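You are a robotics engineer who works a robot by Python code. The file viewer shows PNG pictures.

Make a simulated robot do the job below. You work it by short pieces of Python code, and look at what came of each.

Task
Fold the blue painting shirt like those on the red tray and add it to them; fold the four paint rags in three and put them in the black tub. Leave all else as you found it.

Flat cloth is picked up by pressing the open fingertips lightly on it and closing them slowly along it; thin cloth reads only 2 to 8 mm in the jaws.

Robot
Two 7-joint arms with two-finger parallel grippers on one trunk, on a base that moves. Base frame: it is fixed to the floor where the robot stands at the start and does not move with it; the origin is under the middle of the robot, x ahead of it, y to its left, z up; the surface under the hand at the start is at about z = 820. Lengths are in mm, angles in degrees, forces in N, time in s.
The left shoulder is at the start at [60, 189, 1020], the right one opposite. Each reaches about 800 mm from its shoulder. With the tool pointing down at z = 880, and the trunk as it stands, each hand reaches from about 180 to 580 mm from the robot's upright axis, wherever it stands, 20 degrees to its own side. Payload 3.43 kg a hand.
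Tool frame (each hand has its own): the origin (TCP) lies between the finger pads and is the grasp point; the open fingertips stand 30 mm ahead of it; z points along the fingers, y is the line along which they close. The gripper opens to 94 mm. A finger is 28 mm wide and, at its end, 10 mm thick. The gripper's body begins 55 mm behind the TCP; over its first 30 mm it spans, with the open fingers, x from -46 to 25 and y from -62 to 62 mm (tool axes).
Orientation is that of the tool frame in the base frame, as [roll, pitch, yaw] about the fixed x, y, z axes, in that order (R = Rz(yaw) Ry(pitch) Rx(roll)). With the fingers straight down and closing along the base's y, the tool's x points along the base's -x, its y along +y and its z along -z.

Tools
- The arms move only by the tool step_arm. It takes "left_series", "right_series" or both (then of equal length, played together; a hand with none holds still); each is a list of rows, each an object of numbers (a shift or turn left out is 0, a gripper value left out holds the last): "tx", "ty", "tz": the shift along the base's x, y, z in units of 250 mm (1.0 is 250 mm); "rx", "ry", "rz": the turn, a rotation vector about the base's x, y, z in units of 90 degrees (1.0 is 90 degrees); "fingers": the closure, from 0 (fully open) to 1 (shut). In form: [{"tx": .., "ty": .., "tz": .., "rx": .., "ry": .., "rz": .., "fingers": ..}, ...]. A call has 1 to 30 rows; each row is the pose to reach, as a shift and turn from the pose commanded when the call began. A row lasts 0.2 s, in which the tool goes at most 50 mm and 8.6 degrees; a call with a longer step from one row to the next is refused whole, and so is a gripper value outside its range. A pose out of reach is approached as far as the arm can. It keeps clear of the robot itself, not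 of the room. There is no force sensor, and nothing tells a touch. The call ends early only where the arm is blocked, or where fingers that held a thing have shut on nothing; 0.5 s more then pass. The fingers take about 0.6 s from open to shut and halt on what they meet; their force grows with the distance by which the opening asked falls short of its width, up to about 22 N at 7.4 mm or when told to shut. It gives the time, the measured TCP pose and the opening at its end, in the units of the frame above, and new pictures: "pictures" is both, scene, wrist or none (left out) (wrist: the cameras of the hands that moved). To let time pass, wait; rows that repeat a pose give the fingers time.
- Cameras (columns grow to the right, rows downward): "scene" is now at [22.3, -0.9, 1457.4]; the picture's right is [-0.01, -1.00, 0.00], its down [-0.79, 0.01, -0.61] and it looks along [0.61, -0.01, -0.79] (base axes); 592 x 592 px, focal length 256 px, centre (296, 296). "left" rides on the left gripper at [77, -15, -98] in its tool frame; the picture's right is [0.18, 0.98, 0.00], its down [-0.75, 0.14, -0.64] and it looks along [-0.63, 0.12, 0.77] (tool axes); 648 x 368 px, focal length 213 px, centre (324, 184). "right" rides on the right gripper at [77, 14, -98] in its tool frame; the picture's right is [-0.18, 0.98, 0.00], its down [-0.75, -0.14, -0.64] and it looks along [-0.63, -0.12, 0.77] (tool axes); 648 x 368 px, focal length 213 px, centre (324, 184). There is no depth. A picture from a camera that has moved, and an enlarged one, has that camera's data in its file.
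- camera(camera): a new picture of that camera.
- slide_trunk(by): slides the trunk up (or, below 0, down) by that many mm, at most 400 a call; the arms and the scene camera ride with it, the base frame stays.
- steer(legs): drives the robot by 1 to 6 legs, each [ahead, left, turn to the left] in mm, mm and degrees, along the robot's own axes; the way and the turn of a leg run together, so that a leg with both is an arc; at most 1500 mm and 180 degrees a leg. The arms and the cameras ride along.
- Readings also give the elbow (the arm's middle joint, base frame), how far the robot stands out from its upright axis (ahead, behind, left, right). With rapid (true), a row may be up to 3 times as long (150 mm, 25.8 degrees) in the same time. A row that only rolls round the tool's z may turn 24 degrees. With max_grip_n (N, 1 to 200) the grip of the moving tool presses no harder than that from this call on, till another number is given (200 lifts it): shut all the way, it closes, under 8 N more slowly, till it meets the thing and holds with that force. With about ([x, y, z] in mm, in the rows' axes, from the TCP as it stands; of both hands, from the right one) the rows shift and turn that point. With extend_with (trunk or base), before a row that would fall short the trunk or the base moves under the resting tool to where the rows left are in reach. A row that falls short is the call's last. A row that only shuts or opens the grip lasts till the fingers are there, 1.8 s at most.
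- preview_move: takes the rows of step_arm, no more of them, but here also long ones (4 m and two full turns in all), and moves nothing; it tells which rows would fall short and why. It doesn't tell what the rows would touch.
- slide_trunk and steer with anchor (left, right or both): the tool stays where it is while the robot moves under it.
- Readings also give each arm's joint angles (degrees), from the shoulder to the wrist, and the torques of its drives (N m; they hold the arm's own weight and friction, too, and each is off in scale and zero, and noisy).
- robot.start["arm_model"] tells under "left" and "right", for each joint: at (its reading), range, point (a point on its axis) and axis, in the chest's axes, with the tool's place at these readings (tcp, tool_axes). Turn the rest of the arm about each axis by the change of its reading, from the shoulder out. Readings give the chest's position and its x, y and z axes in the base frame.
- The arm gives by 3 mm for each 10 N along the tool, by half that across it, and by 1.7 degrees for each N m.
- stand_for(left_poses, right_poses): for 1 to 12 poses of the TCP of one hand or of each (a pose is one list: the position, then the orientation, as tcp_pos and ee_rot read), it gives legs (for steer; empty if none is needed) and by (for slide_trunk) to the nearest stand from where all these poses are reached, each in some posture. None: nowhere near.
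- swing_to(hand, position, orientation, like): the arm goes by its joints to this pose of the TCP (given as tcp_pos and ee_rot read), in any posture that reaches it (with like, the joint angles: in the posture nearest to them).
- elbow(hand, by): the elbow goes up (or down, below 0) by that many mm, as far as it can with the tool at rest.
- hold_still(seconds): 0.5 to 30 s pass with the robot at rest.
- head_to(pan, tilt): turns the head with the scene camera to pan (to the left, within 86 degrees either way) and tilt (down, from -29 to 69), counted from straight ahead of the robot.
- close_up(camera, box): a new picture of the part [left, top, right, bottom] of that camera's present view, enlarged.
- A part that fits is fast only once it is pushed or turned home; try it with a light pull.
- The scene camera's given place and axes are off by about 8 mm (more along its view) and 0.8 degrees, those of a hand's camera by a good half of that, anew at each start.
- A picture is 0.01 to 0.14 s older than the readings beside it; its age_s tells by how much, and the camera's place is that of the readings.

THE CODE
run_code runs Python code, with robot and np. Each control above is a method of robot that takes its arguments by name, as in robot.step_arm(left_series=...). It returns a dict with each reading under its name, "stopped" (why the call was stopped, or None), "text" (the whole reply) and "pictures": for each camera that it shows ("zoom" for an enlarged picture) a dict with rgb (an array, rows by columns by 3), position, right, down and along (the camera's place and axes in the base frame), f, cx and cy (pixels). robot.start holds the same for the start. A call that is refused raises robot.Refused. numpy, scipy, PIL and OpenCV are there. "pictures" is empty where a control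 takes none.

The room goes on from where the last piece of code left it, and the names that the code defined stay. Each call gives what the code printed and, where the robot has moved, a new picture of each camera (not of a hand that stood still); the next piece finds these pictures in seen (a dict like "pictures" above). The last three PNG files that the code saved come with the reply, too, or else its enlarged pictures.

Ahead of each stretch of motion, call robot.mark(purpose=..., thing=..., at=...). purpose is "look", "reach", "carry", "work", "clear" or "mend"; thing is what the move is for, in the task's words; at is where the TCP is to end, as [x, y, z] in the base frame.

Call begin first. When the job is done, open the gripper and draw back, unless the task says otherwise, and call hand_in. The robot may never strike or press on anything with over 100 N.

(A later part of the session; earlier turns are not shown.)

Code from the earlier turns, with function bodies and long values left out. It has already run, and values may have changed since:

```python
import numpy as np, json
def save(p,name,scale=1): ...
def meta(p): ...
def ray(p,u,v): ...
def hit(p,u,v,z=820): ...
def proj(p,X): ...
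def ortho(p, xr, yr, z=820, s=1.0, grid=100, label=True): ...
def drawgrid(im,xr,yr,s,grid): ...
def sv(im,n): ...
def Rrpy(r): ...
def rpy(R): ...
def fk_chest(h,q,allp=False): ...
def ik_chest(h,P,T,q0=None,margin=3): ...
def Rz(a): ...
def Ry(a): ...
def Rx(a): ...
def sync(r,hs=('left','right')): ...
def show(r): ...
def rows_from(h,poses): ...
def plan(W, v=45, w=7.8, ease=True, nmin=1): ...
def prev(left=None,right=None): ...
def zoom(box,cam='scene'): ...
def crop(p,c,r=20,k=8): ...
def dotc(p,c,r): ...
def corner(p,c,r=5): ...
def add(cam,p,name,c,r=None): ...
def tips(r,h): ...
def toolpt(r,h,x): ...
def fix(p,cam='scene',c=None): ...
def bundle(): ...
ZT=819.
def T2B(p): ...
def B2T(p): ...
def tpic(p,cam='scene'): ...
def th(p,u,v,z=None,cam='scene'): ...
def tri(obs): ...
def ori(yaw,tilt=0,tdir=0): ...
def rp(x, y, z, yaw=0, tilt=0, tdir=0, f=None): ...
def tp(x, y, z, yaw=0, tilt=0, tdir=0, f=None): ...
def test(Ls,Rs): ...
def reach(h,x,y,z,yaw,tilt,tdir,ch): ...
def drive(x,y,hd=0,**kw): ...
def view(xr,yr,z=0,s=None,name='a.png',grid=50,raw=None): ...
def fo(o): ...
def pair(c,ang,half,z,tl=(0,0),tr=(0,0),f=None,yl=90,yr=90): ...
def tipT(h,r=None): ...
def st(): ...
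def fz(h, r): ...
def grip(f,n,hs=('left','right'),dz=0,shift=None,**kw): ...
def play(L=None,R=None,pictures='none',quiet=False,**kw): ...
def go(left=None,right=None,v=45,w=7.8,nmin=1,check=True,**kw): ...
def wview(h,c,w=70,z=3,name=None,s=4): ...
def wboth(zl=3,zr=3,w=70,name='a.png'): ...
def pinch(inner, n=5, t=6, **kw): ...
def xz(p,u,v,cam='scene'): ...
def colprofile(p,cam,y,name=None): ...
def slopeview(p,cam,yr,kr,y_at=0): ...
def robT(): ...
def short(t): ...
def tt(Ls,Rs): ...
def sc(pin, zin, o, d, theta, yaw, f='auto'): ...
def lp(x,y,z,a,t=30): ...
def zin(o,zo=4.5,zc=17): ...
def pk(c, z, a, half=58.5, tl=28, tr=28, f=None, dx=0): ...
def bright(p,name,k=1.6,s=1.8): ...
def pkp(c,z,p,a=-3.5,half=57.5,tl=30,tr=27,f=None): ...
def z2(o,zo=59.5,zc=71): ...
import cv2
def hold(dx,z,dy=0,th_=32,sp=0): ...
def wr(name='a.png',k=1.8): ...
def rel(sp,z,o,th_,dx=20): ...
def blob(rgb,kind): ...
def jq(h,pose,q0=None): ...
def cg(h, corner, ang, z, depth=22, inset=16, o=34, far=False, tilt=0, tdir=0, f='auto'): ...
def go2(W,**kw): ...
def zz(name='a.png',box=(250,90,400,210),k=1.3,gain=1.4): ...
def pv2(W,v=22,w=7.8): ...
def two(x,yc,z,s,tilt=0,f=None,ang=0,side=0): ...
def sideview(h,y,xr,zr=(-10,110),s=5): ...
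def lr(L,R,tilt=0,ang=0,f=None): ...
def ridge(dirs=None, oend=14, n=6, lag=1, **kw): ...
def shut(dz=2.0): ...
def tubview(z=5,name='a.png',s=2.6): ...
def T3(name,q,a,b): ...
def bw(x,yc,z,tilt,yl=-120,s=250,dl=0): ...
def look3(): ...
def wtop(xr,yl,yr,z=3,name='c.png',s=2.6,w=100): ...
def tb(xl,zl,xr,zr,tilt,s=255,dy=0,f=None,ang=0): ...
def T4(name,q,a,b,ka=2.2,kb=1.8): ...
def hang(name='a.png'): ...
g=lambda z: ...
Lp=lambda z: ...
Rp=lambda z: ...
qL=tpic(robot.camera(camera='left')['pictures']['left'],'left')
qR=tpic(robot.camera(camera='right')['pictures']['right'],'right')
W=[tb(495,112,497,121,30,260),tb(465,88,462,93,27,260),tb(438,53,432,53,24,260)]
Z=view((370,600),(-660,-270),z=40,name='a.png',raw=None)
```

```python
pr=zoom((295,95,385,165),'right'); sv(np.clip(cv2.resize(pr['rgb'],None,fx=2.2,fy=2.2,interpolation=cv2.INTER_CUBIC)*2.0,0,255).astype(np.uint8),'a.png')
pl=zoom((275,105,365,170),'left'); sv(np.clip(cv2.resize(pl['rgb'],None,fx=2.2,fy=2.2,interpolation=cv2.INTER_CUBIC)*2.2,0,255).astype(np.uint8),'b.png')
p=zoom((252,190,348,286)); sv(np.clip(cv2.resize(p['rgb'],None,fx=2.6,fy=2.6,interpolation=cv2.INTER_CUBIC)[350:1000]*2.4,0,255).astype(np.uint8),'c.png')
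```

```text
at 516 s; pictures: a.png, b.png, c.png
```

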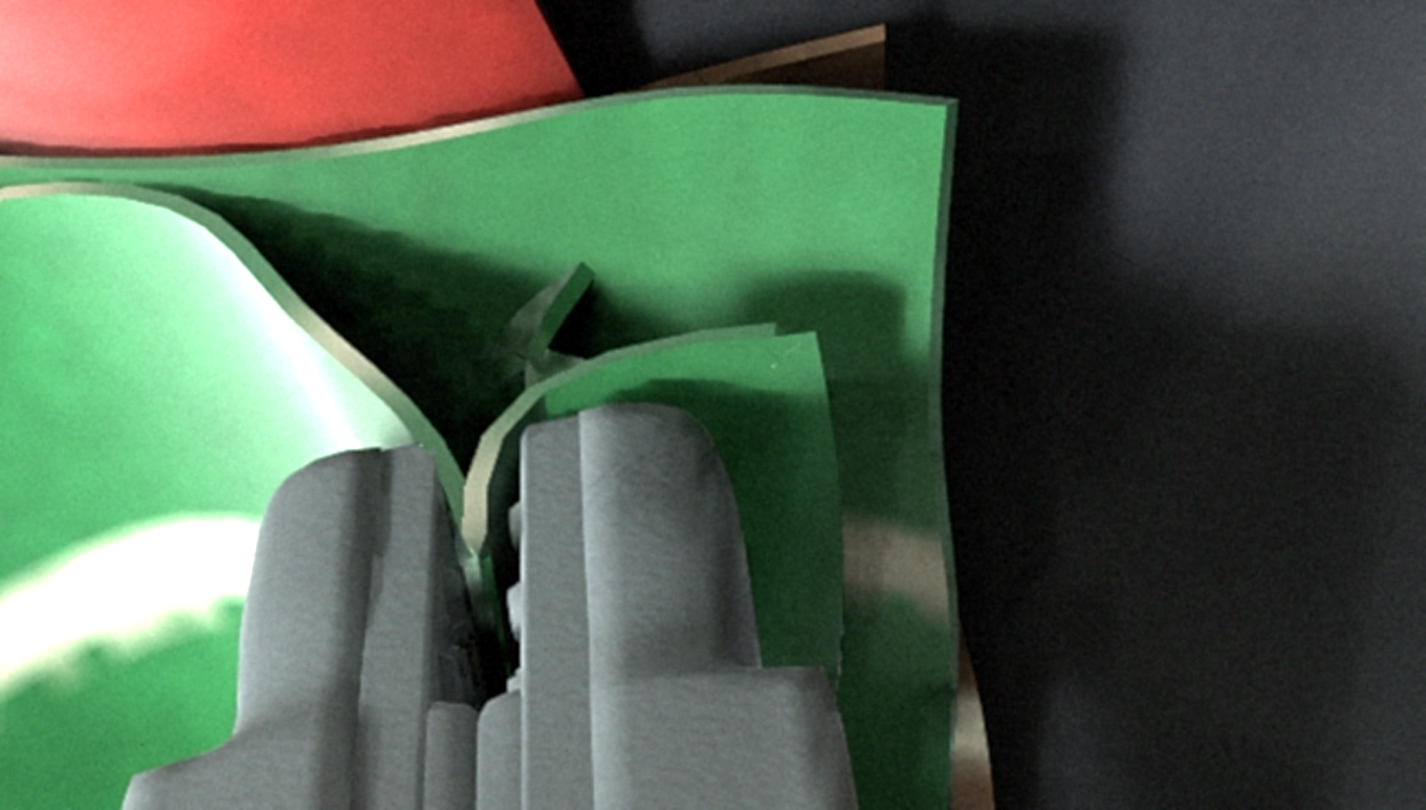

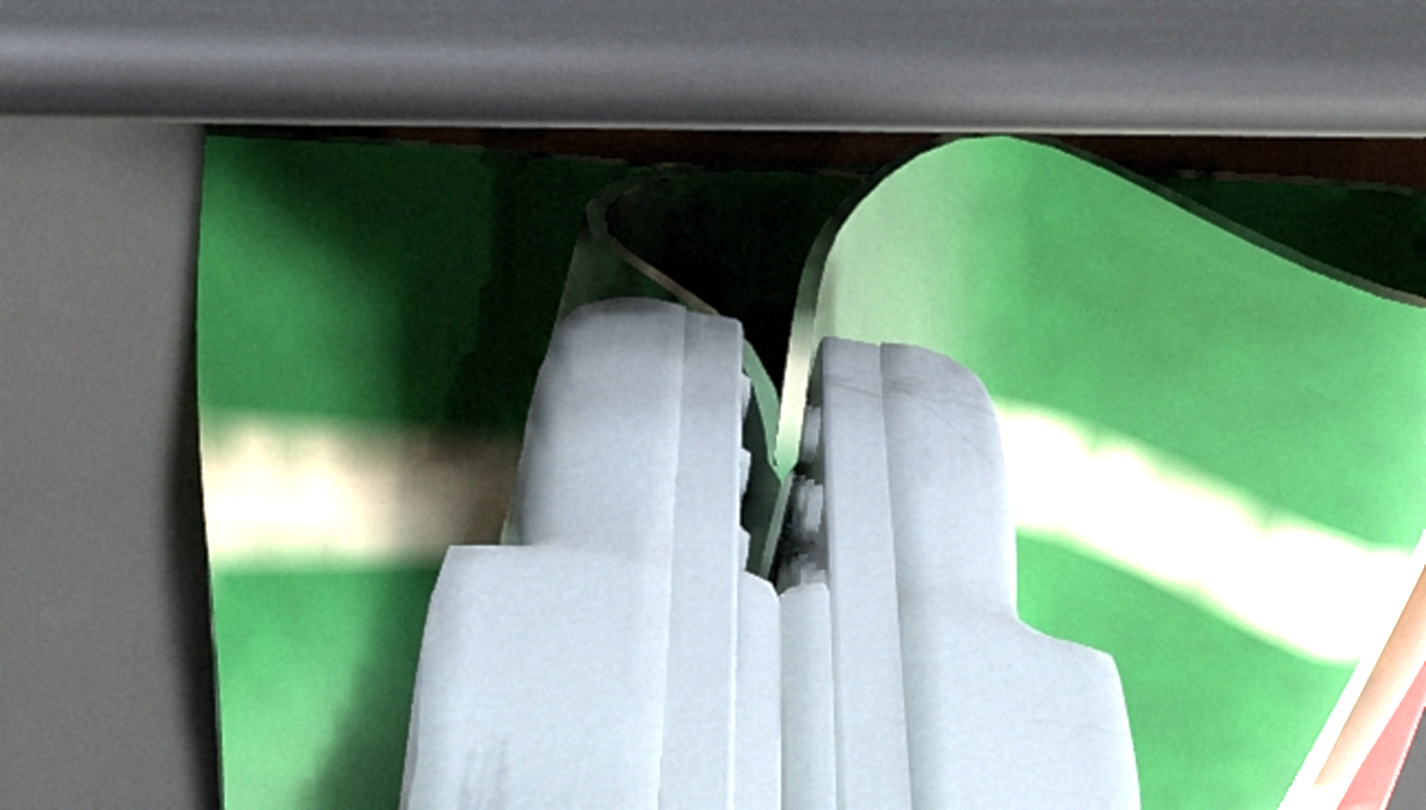

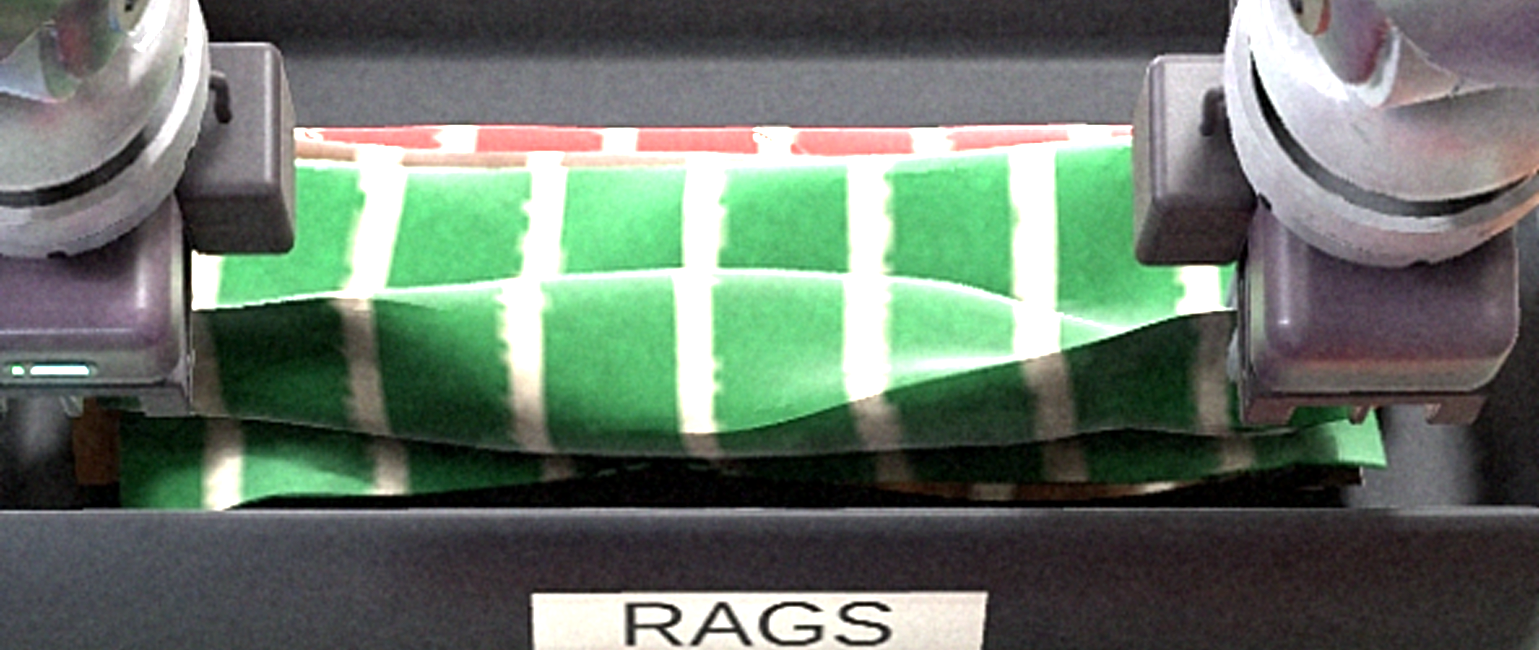

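```python
robot.mark(purpose='mend',thing='green paint rag, inner flap',at=T2B([430,-459,ZT+80]).tolist())
W=[tb(470,92,466,92,28,260),tb(508,124,505,114,32,260),tb(515,114,508,100,33,260),tb(500,100,490,86,33,260)]
print(pv2(W)); go2(W,v=20,quiet=True); st()
zz('b.png',box=(230,60,430,200),k=1.25,gain=1.8)
W2=[tb(470,84,462,73,31,260),tb(446,64,440,59,28,260),tb(433,52,426,52,26,260)]
print(pv2(W2))
```

```text
(8, 'every row is in reach')
left tip [ 500.  -327.   100.3] cmd [ 500. -329.  100.] open 3.0 tq [0.42, -18.27, -11.14, -5.43, 0.0, -0.63, -0.12]
right tip [ 489.  -586.9   85.9] cmd [ 490. -589.   86.] open 3.0 tq [0.15, -18.09, -10.17, -5.01, -0.02, -0.61, -0.04]
(5, 'every row is in reach')
at 518 s; pictures: scene, right, left, b.png
```

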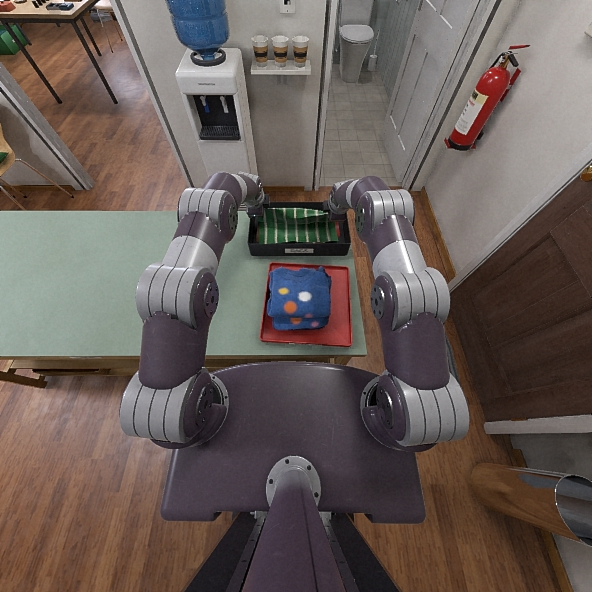

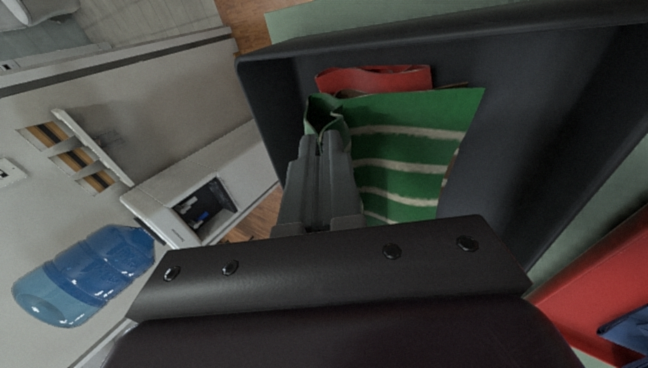

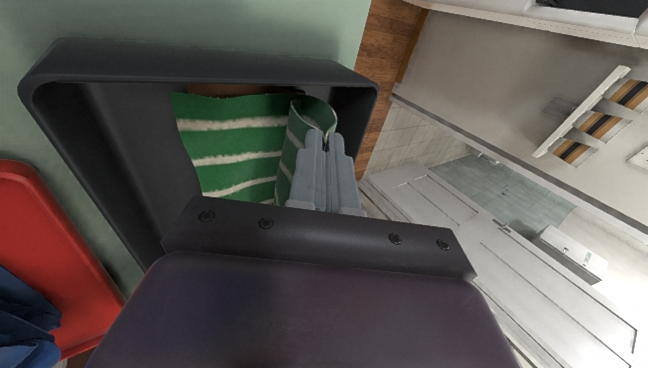

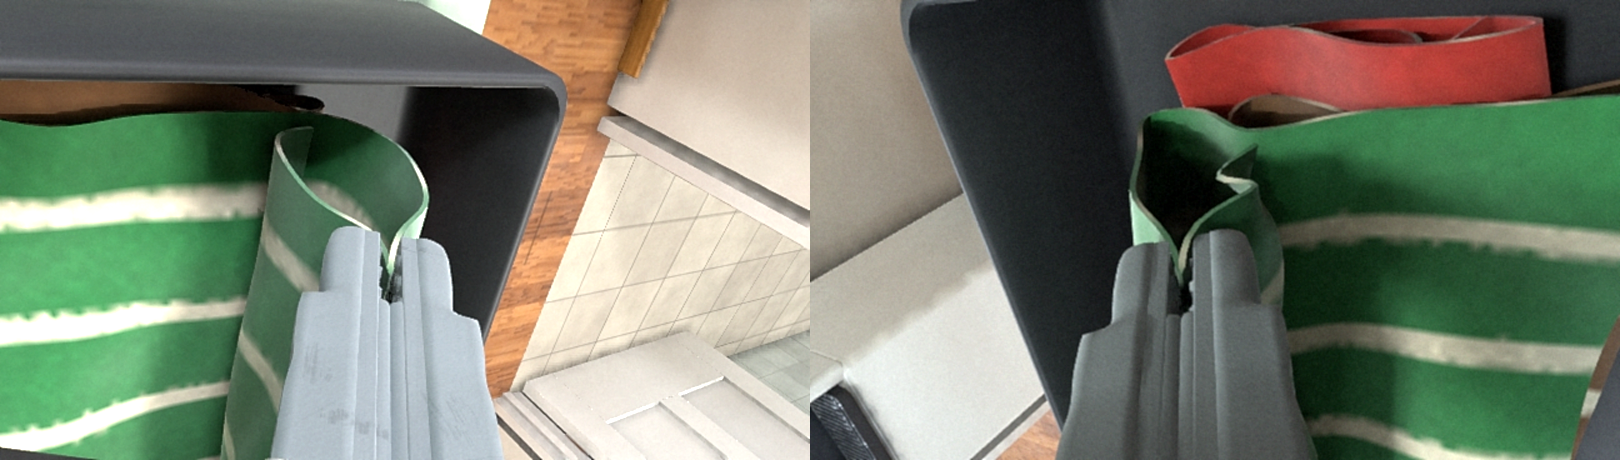

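```python
robot.mark(purpose='work',thing='green paint rag, second fold in the black tub',at=T2B([420,-459,ZT+80]).tolist())
go2(W2,v=16,quiet=True); st()
zz('b.png',box=(215,70,415,200),k=1.25,gain=1.9)
tubview(40,'c.png')
```

```text
left tip [ 432.4 -327.1   52.3] cmd [ 433. -329.   52.] open 3.0 tq [0.44, -17.17, -10.44, -4.62, 0.02, -0.48, -0.11]
right tip [ 425.6 -587.1   52.3] cmd [ 426. -589.   52.] open 3.0 tq [0.48, -16.58, -9.41, -4.35, 0.01, -0.46, -0.04]
at 520 s; pictures: scene, right, left, b.png, c.png
```

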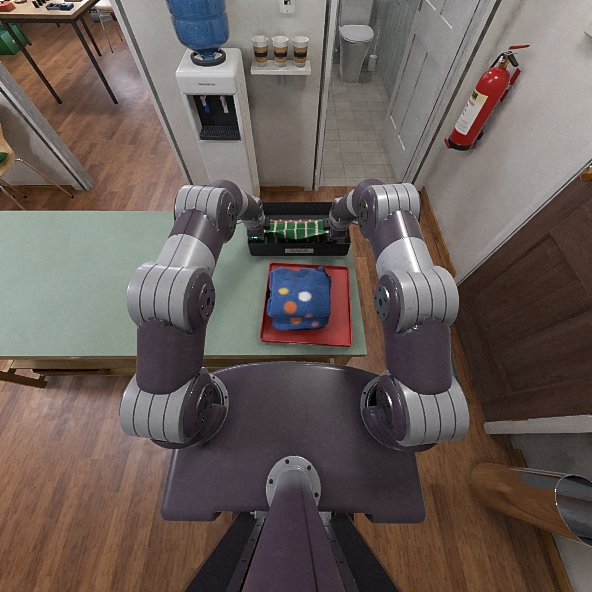

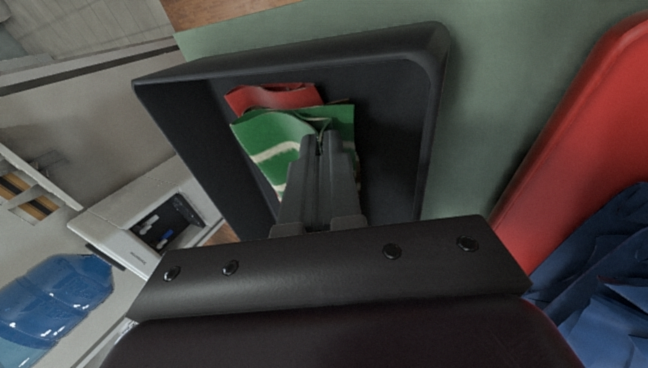

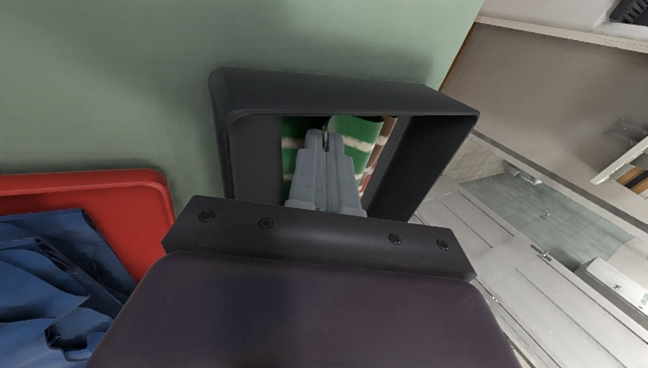

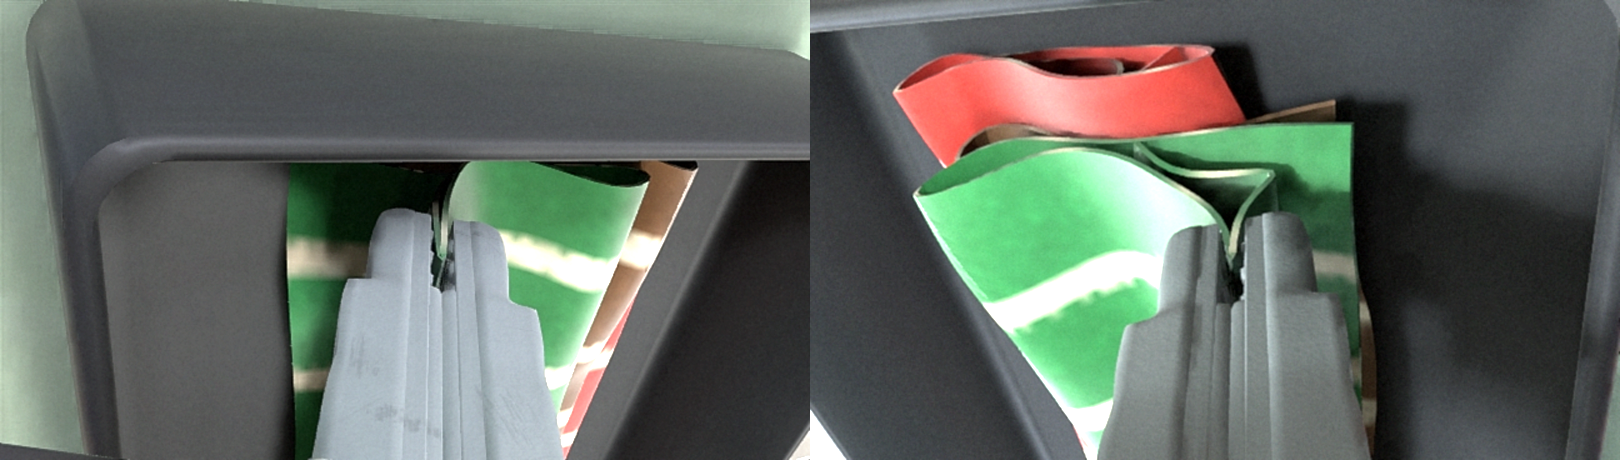

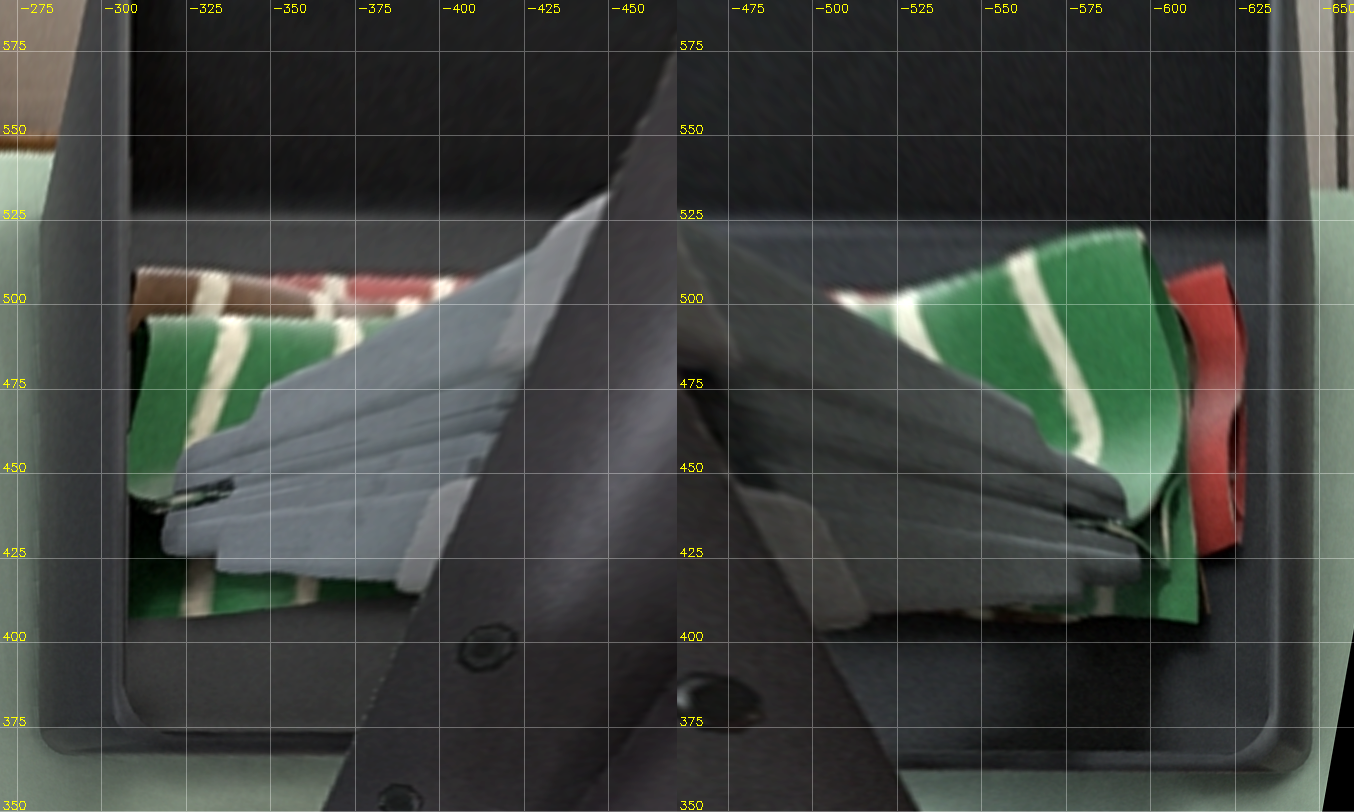

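```python
robot.mark(purpose='clear',thing='green paint rag',at=T2B([420,-459,ZT+175]).tolist())
W=[tb(427,46,422,49,24,260,f=fo(20)),tb(408,46,409,51,19,260,f=fo(20)),tb(408,90,409,92,19,260,f=fo(24)),tb(425,150,425,150,20,262,f=fo(30))]
print(pv2(W)); go2(W,v=22,quiet=True); st()
Z=view((370,600),(-660,-270),z=45,name='a.png',raw=None); qZ=tpic(Z)
zz('b.png',box=(200,40,440,200),k=1.25,gain=1.5)
tubview(45,'c.png')
```

```text
(8, 'every row is in reach')
left tip [ 424.7 -326.4  150.5] cmd [ 425. -328.  150.] open 30.0 tq [0.24, -17.21, -10.59, -4.99, -0.03, -0.47, -0.06]
right tip [ 424.4 -588.1  149.9] cmd [ 425. -590.  150.] open 31.0 tq [0.28, -17.3, -9.72, -4.65, -0.02, -0.43, -0.02]
at 522 s; pictures: scene, right, left, a.png, b.png, c.png
```

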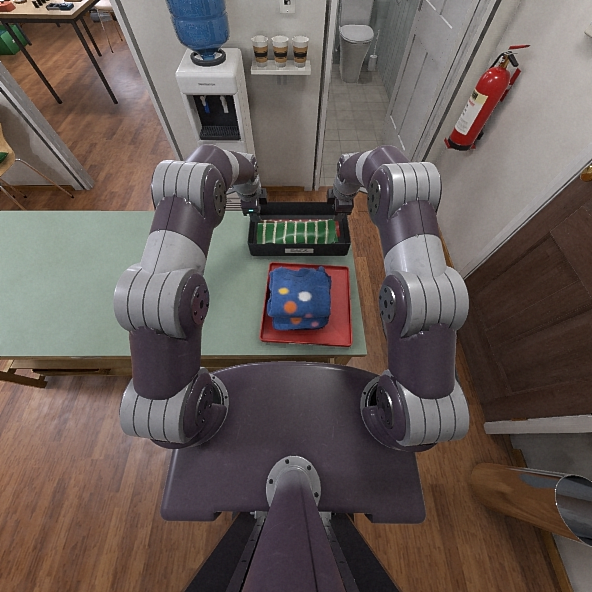

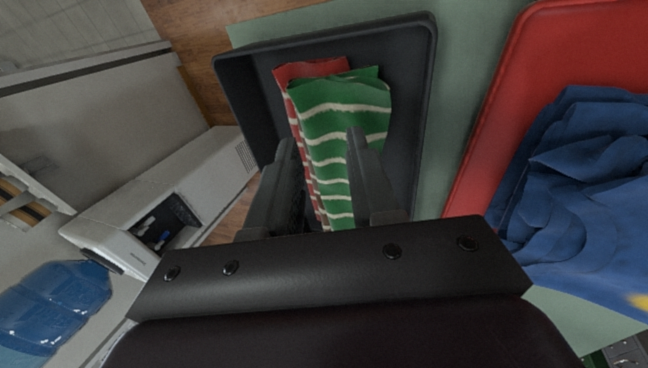

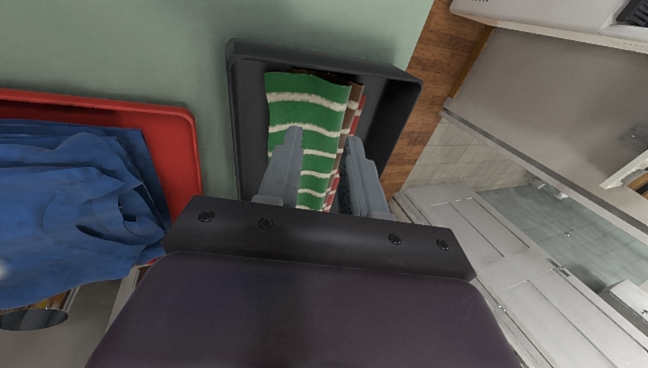

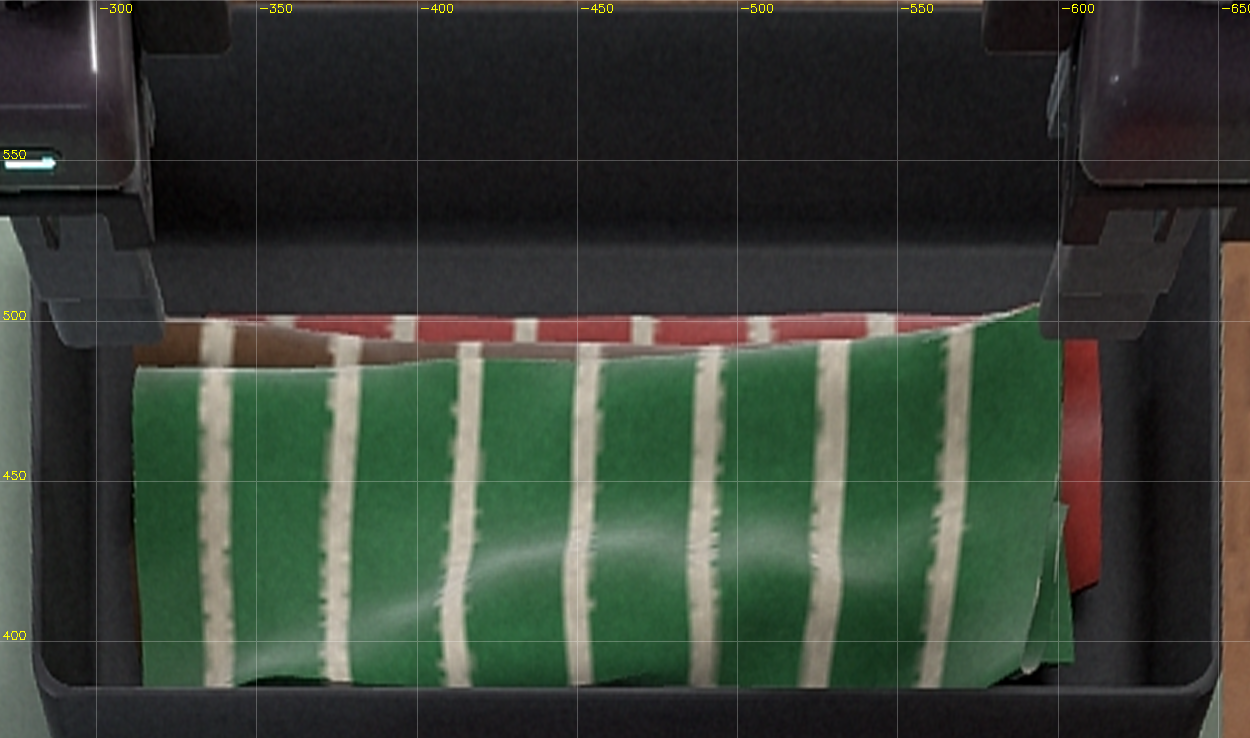

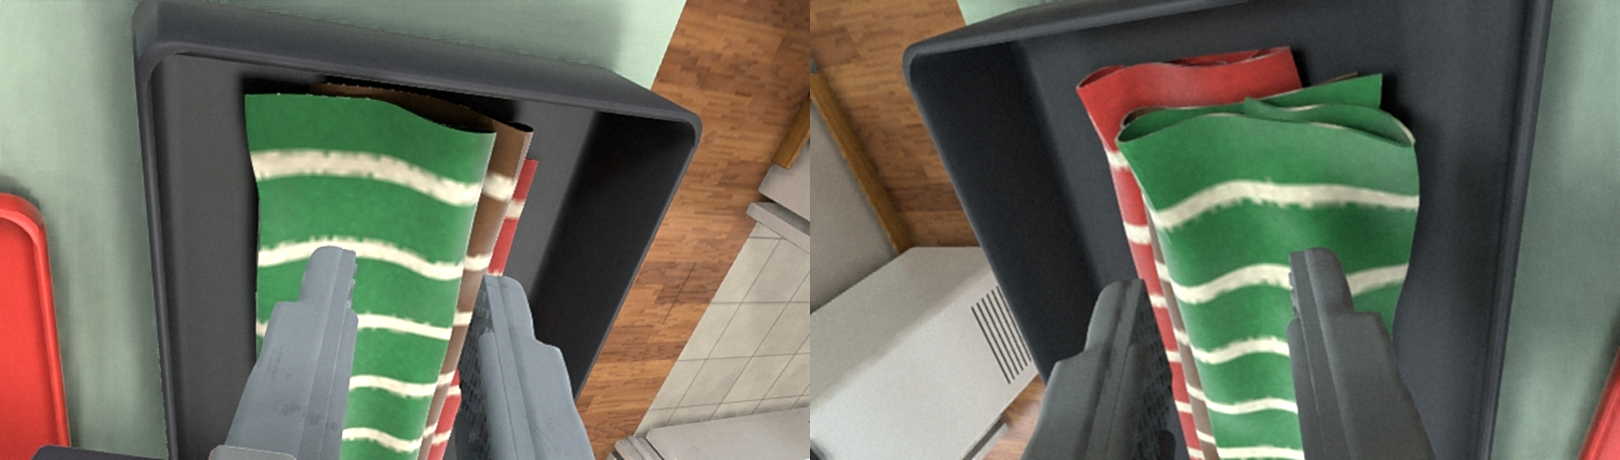

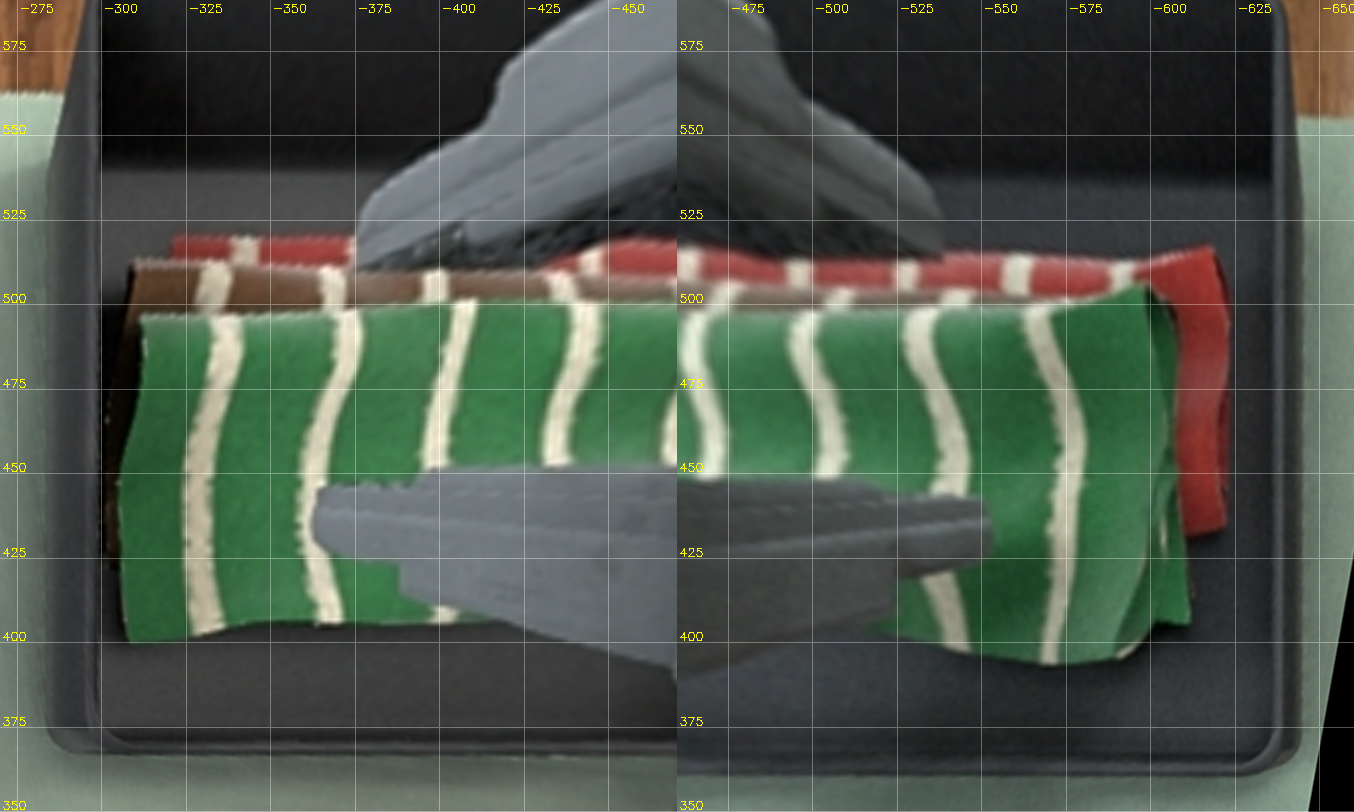

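```python
robot.mark(purpose='reach',thing='orange paint rag',at=T2B([380,900,ZT+60]).tolist())
r=drive(-216,895); st()
Z=view((330,610),(780,1040),z=10,name='a.png',raw='b.png'); qZ=tpic(Z)
zz('c.png',box=(230,70,430,230),k=1.25,gain=1.3)
```

```text
t 528.8 stop None | base [281.1, 888.3, -9.8] chest z 1158.9
  left [939.7, 917.6, 997.4] [160.0, 0.2, 81.7] open 30.0 q [-5.9, 45.3, 17.4, 60.9, -4.1, 36.5, -79.7]
  right [902.0, 658.6, 996.9] [-160.0, -0.2, -98.2] open 31.0 q [-6.9, 50.9, 8.1, 64.4, -3.2, 36.6, -82.6]
table pose [-2.144e+02  9.271e+02 -1.000e-01]
left tip [ 437.9 1063.1  150.2] cmd [ 437.9 1063.1  150.2] open 30.0 tq [0.09, -17.57, -10.37, -4.75, -0.04, -0.54, -0.06]
right tip [444.4 801.4 149.7] cmd [444.4 801.4 149.7] open 31.0 tq [0.5, -17.45, -9.51, -4.82, 0.0, -0.46, -0.04]
at 529 s; pictures: scene, right, left, a.png, b.png, c.png
```

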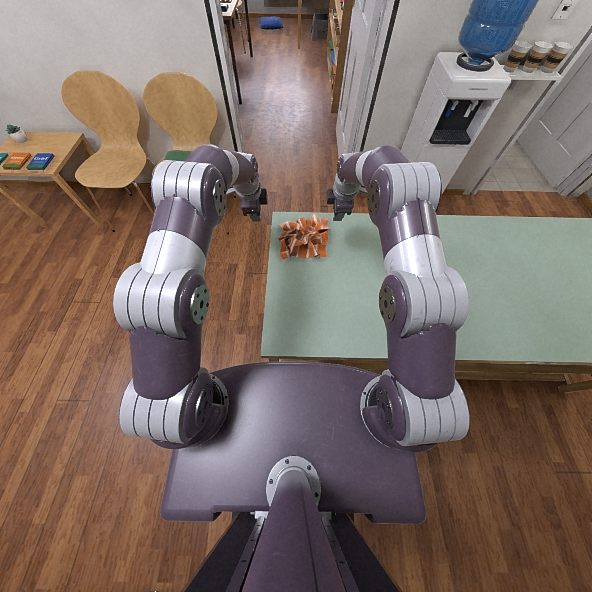

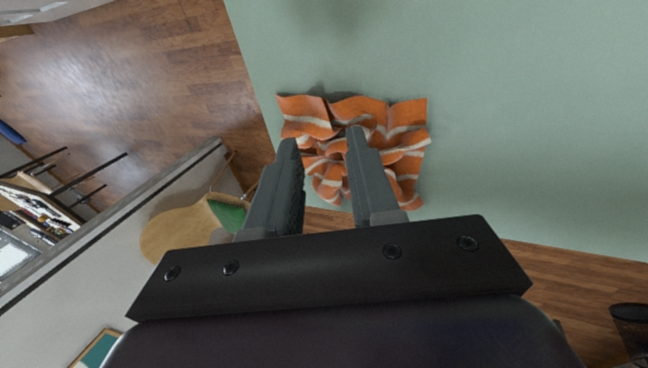

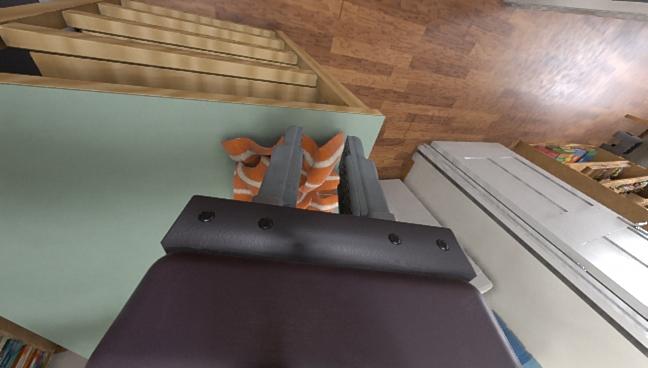

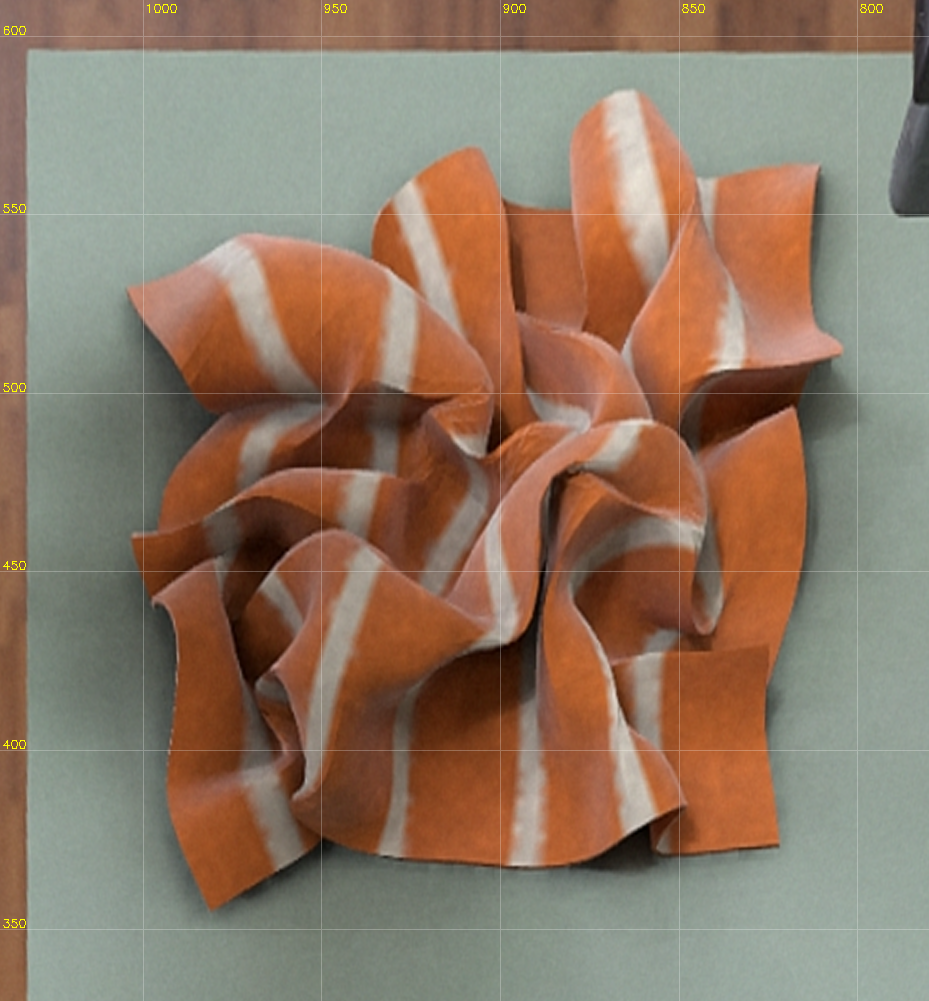

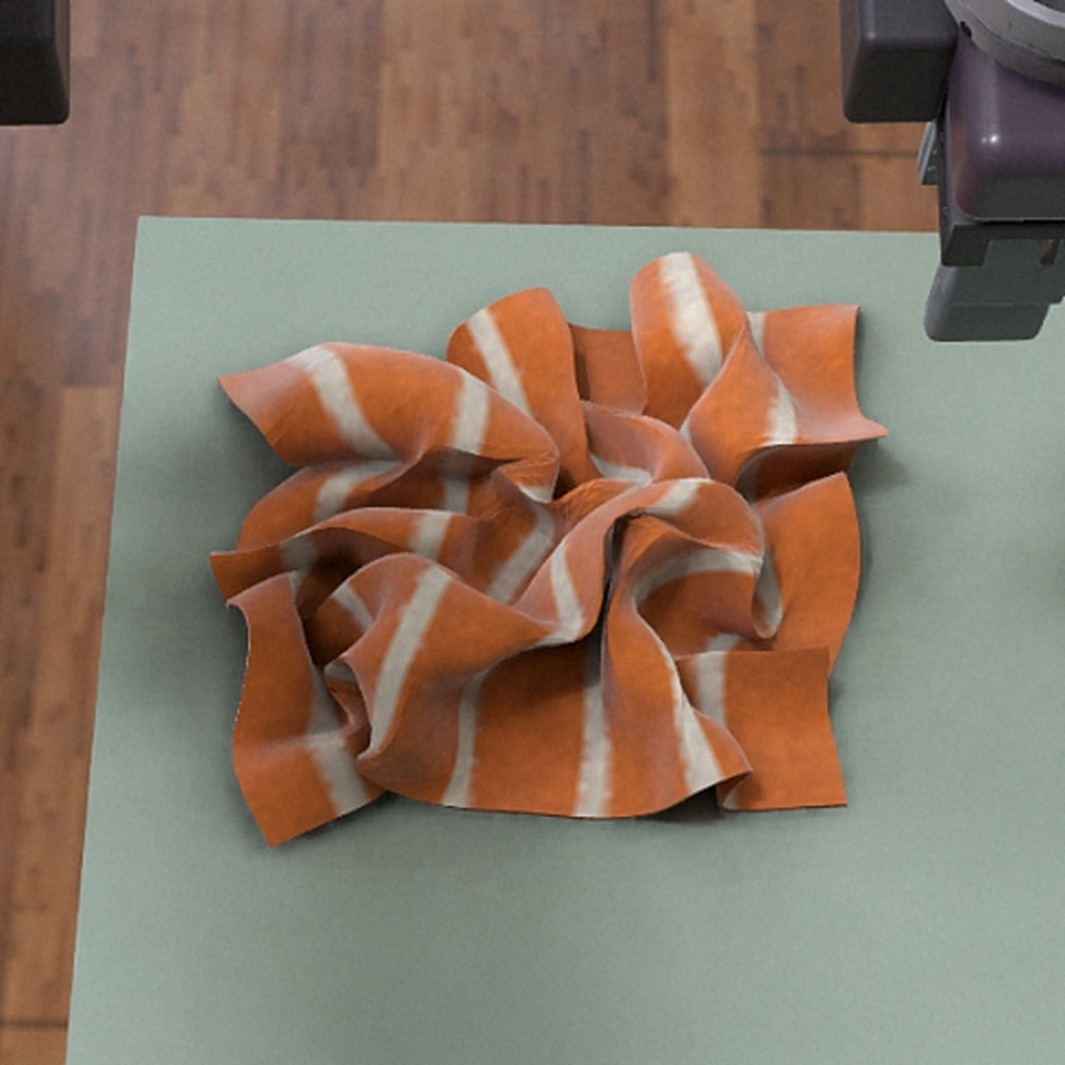

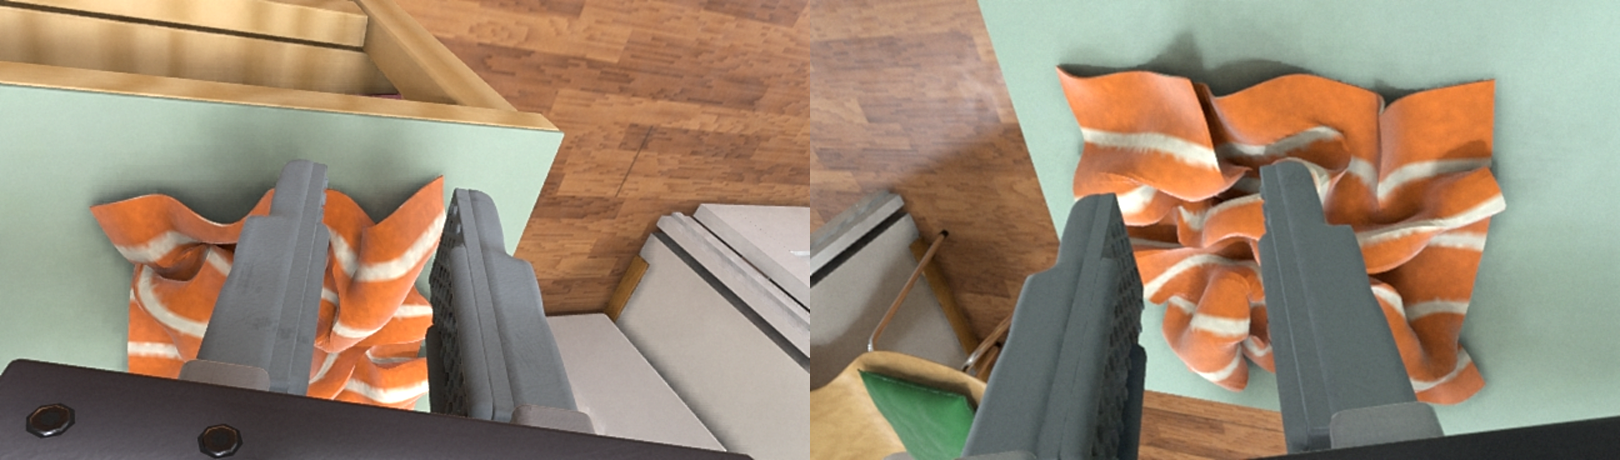

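```python
W=[(tp(385,1005,90,-90,10,0,fo(50)),tp(395,826,80,90,8,0,fo(50)))]
print(pv2(W)); go2(W,v=30,quiet=True); st()
pl=zoom((240,60,420,190),'left'); qL=tpic(pl,'left'); save(pl,'a.png',2.2)
pr=zoom((240,50,420,180),'right'); qR=tpic(pr,'right'); save(pr,'b.png',2.2)
```

```text
(6, 'every row is in reach')
left tip [ 384.8 1004.6   89.8] cmd [ 385. 1005.   90.] open 51.2 tq [0.51, -17.08, -10.2, -4.57, 0.02, -0.28, -0.1]
right tip [395.  825.7  80.2] cmd [395. 826.  80.] open 50.8 tq [0.02, -16.95, -9.57, -4.7, -0.03, -0.1, -0.02]
at 531 s; pictures: scene, right, left, a.png, b.png
```

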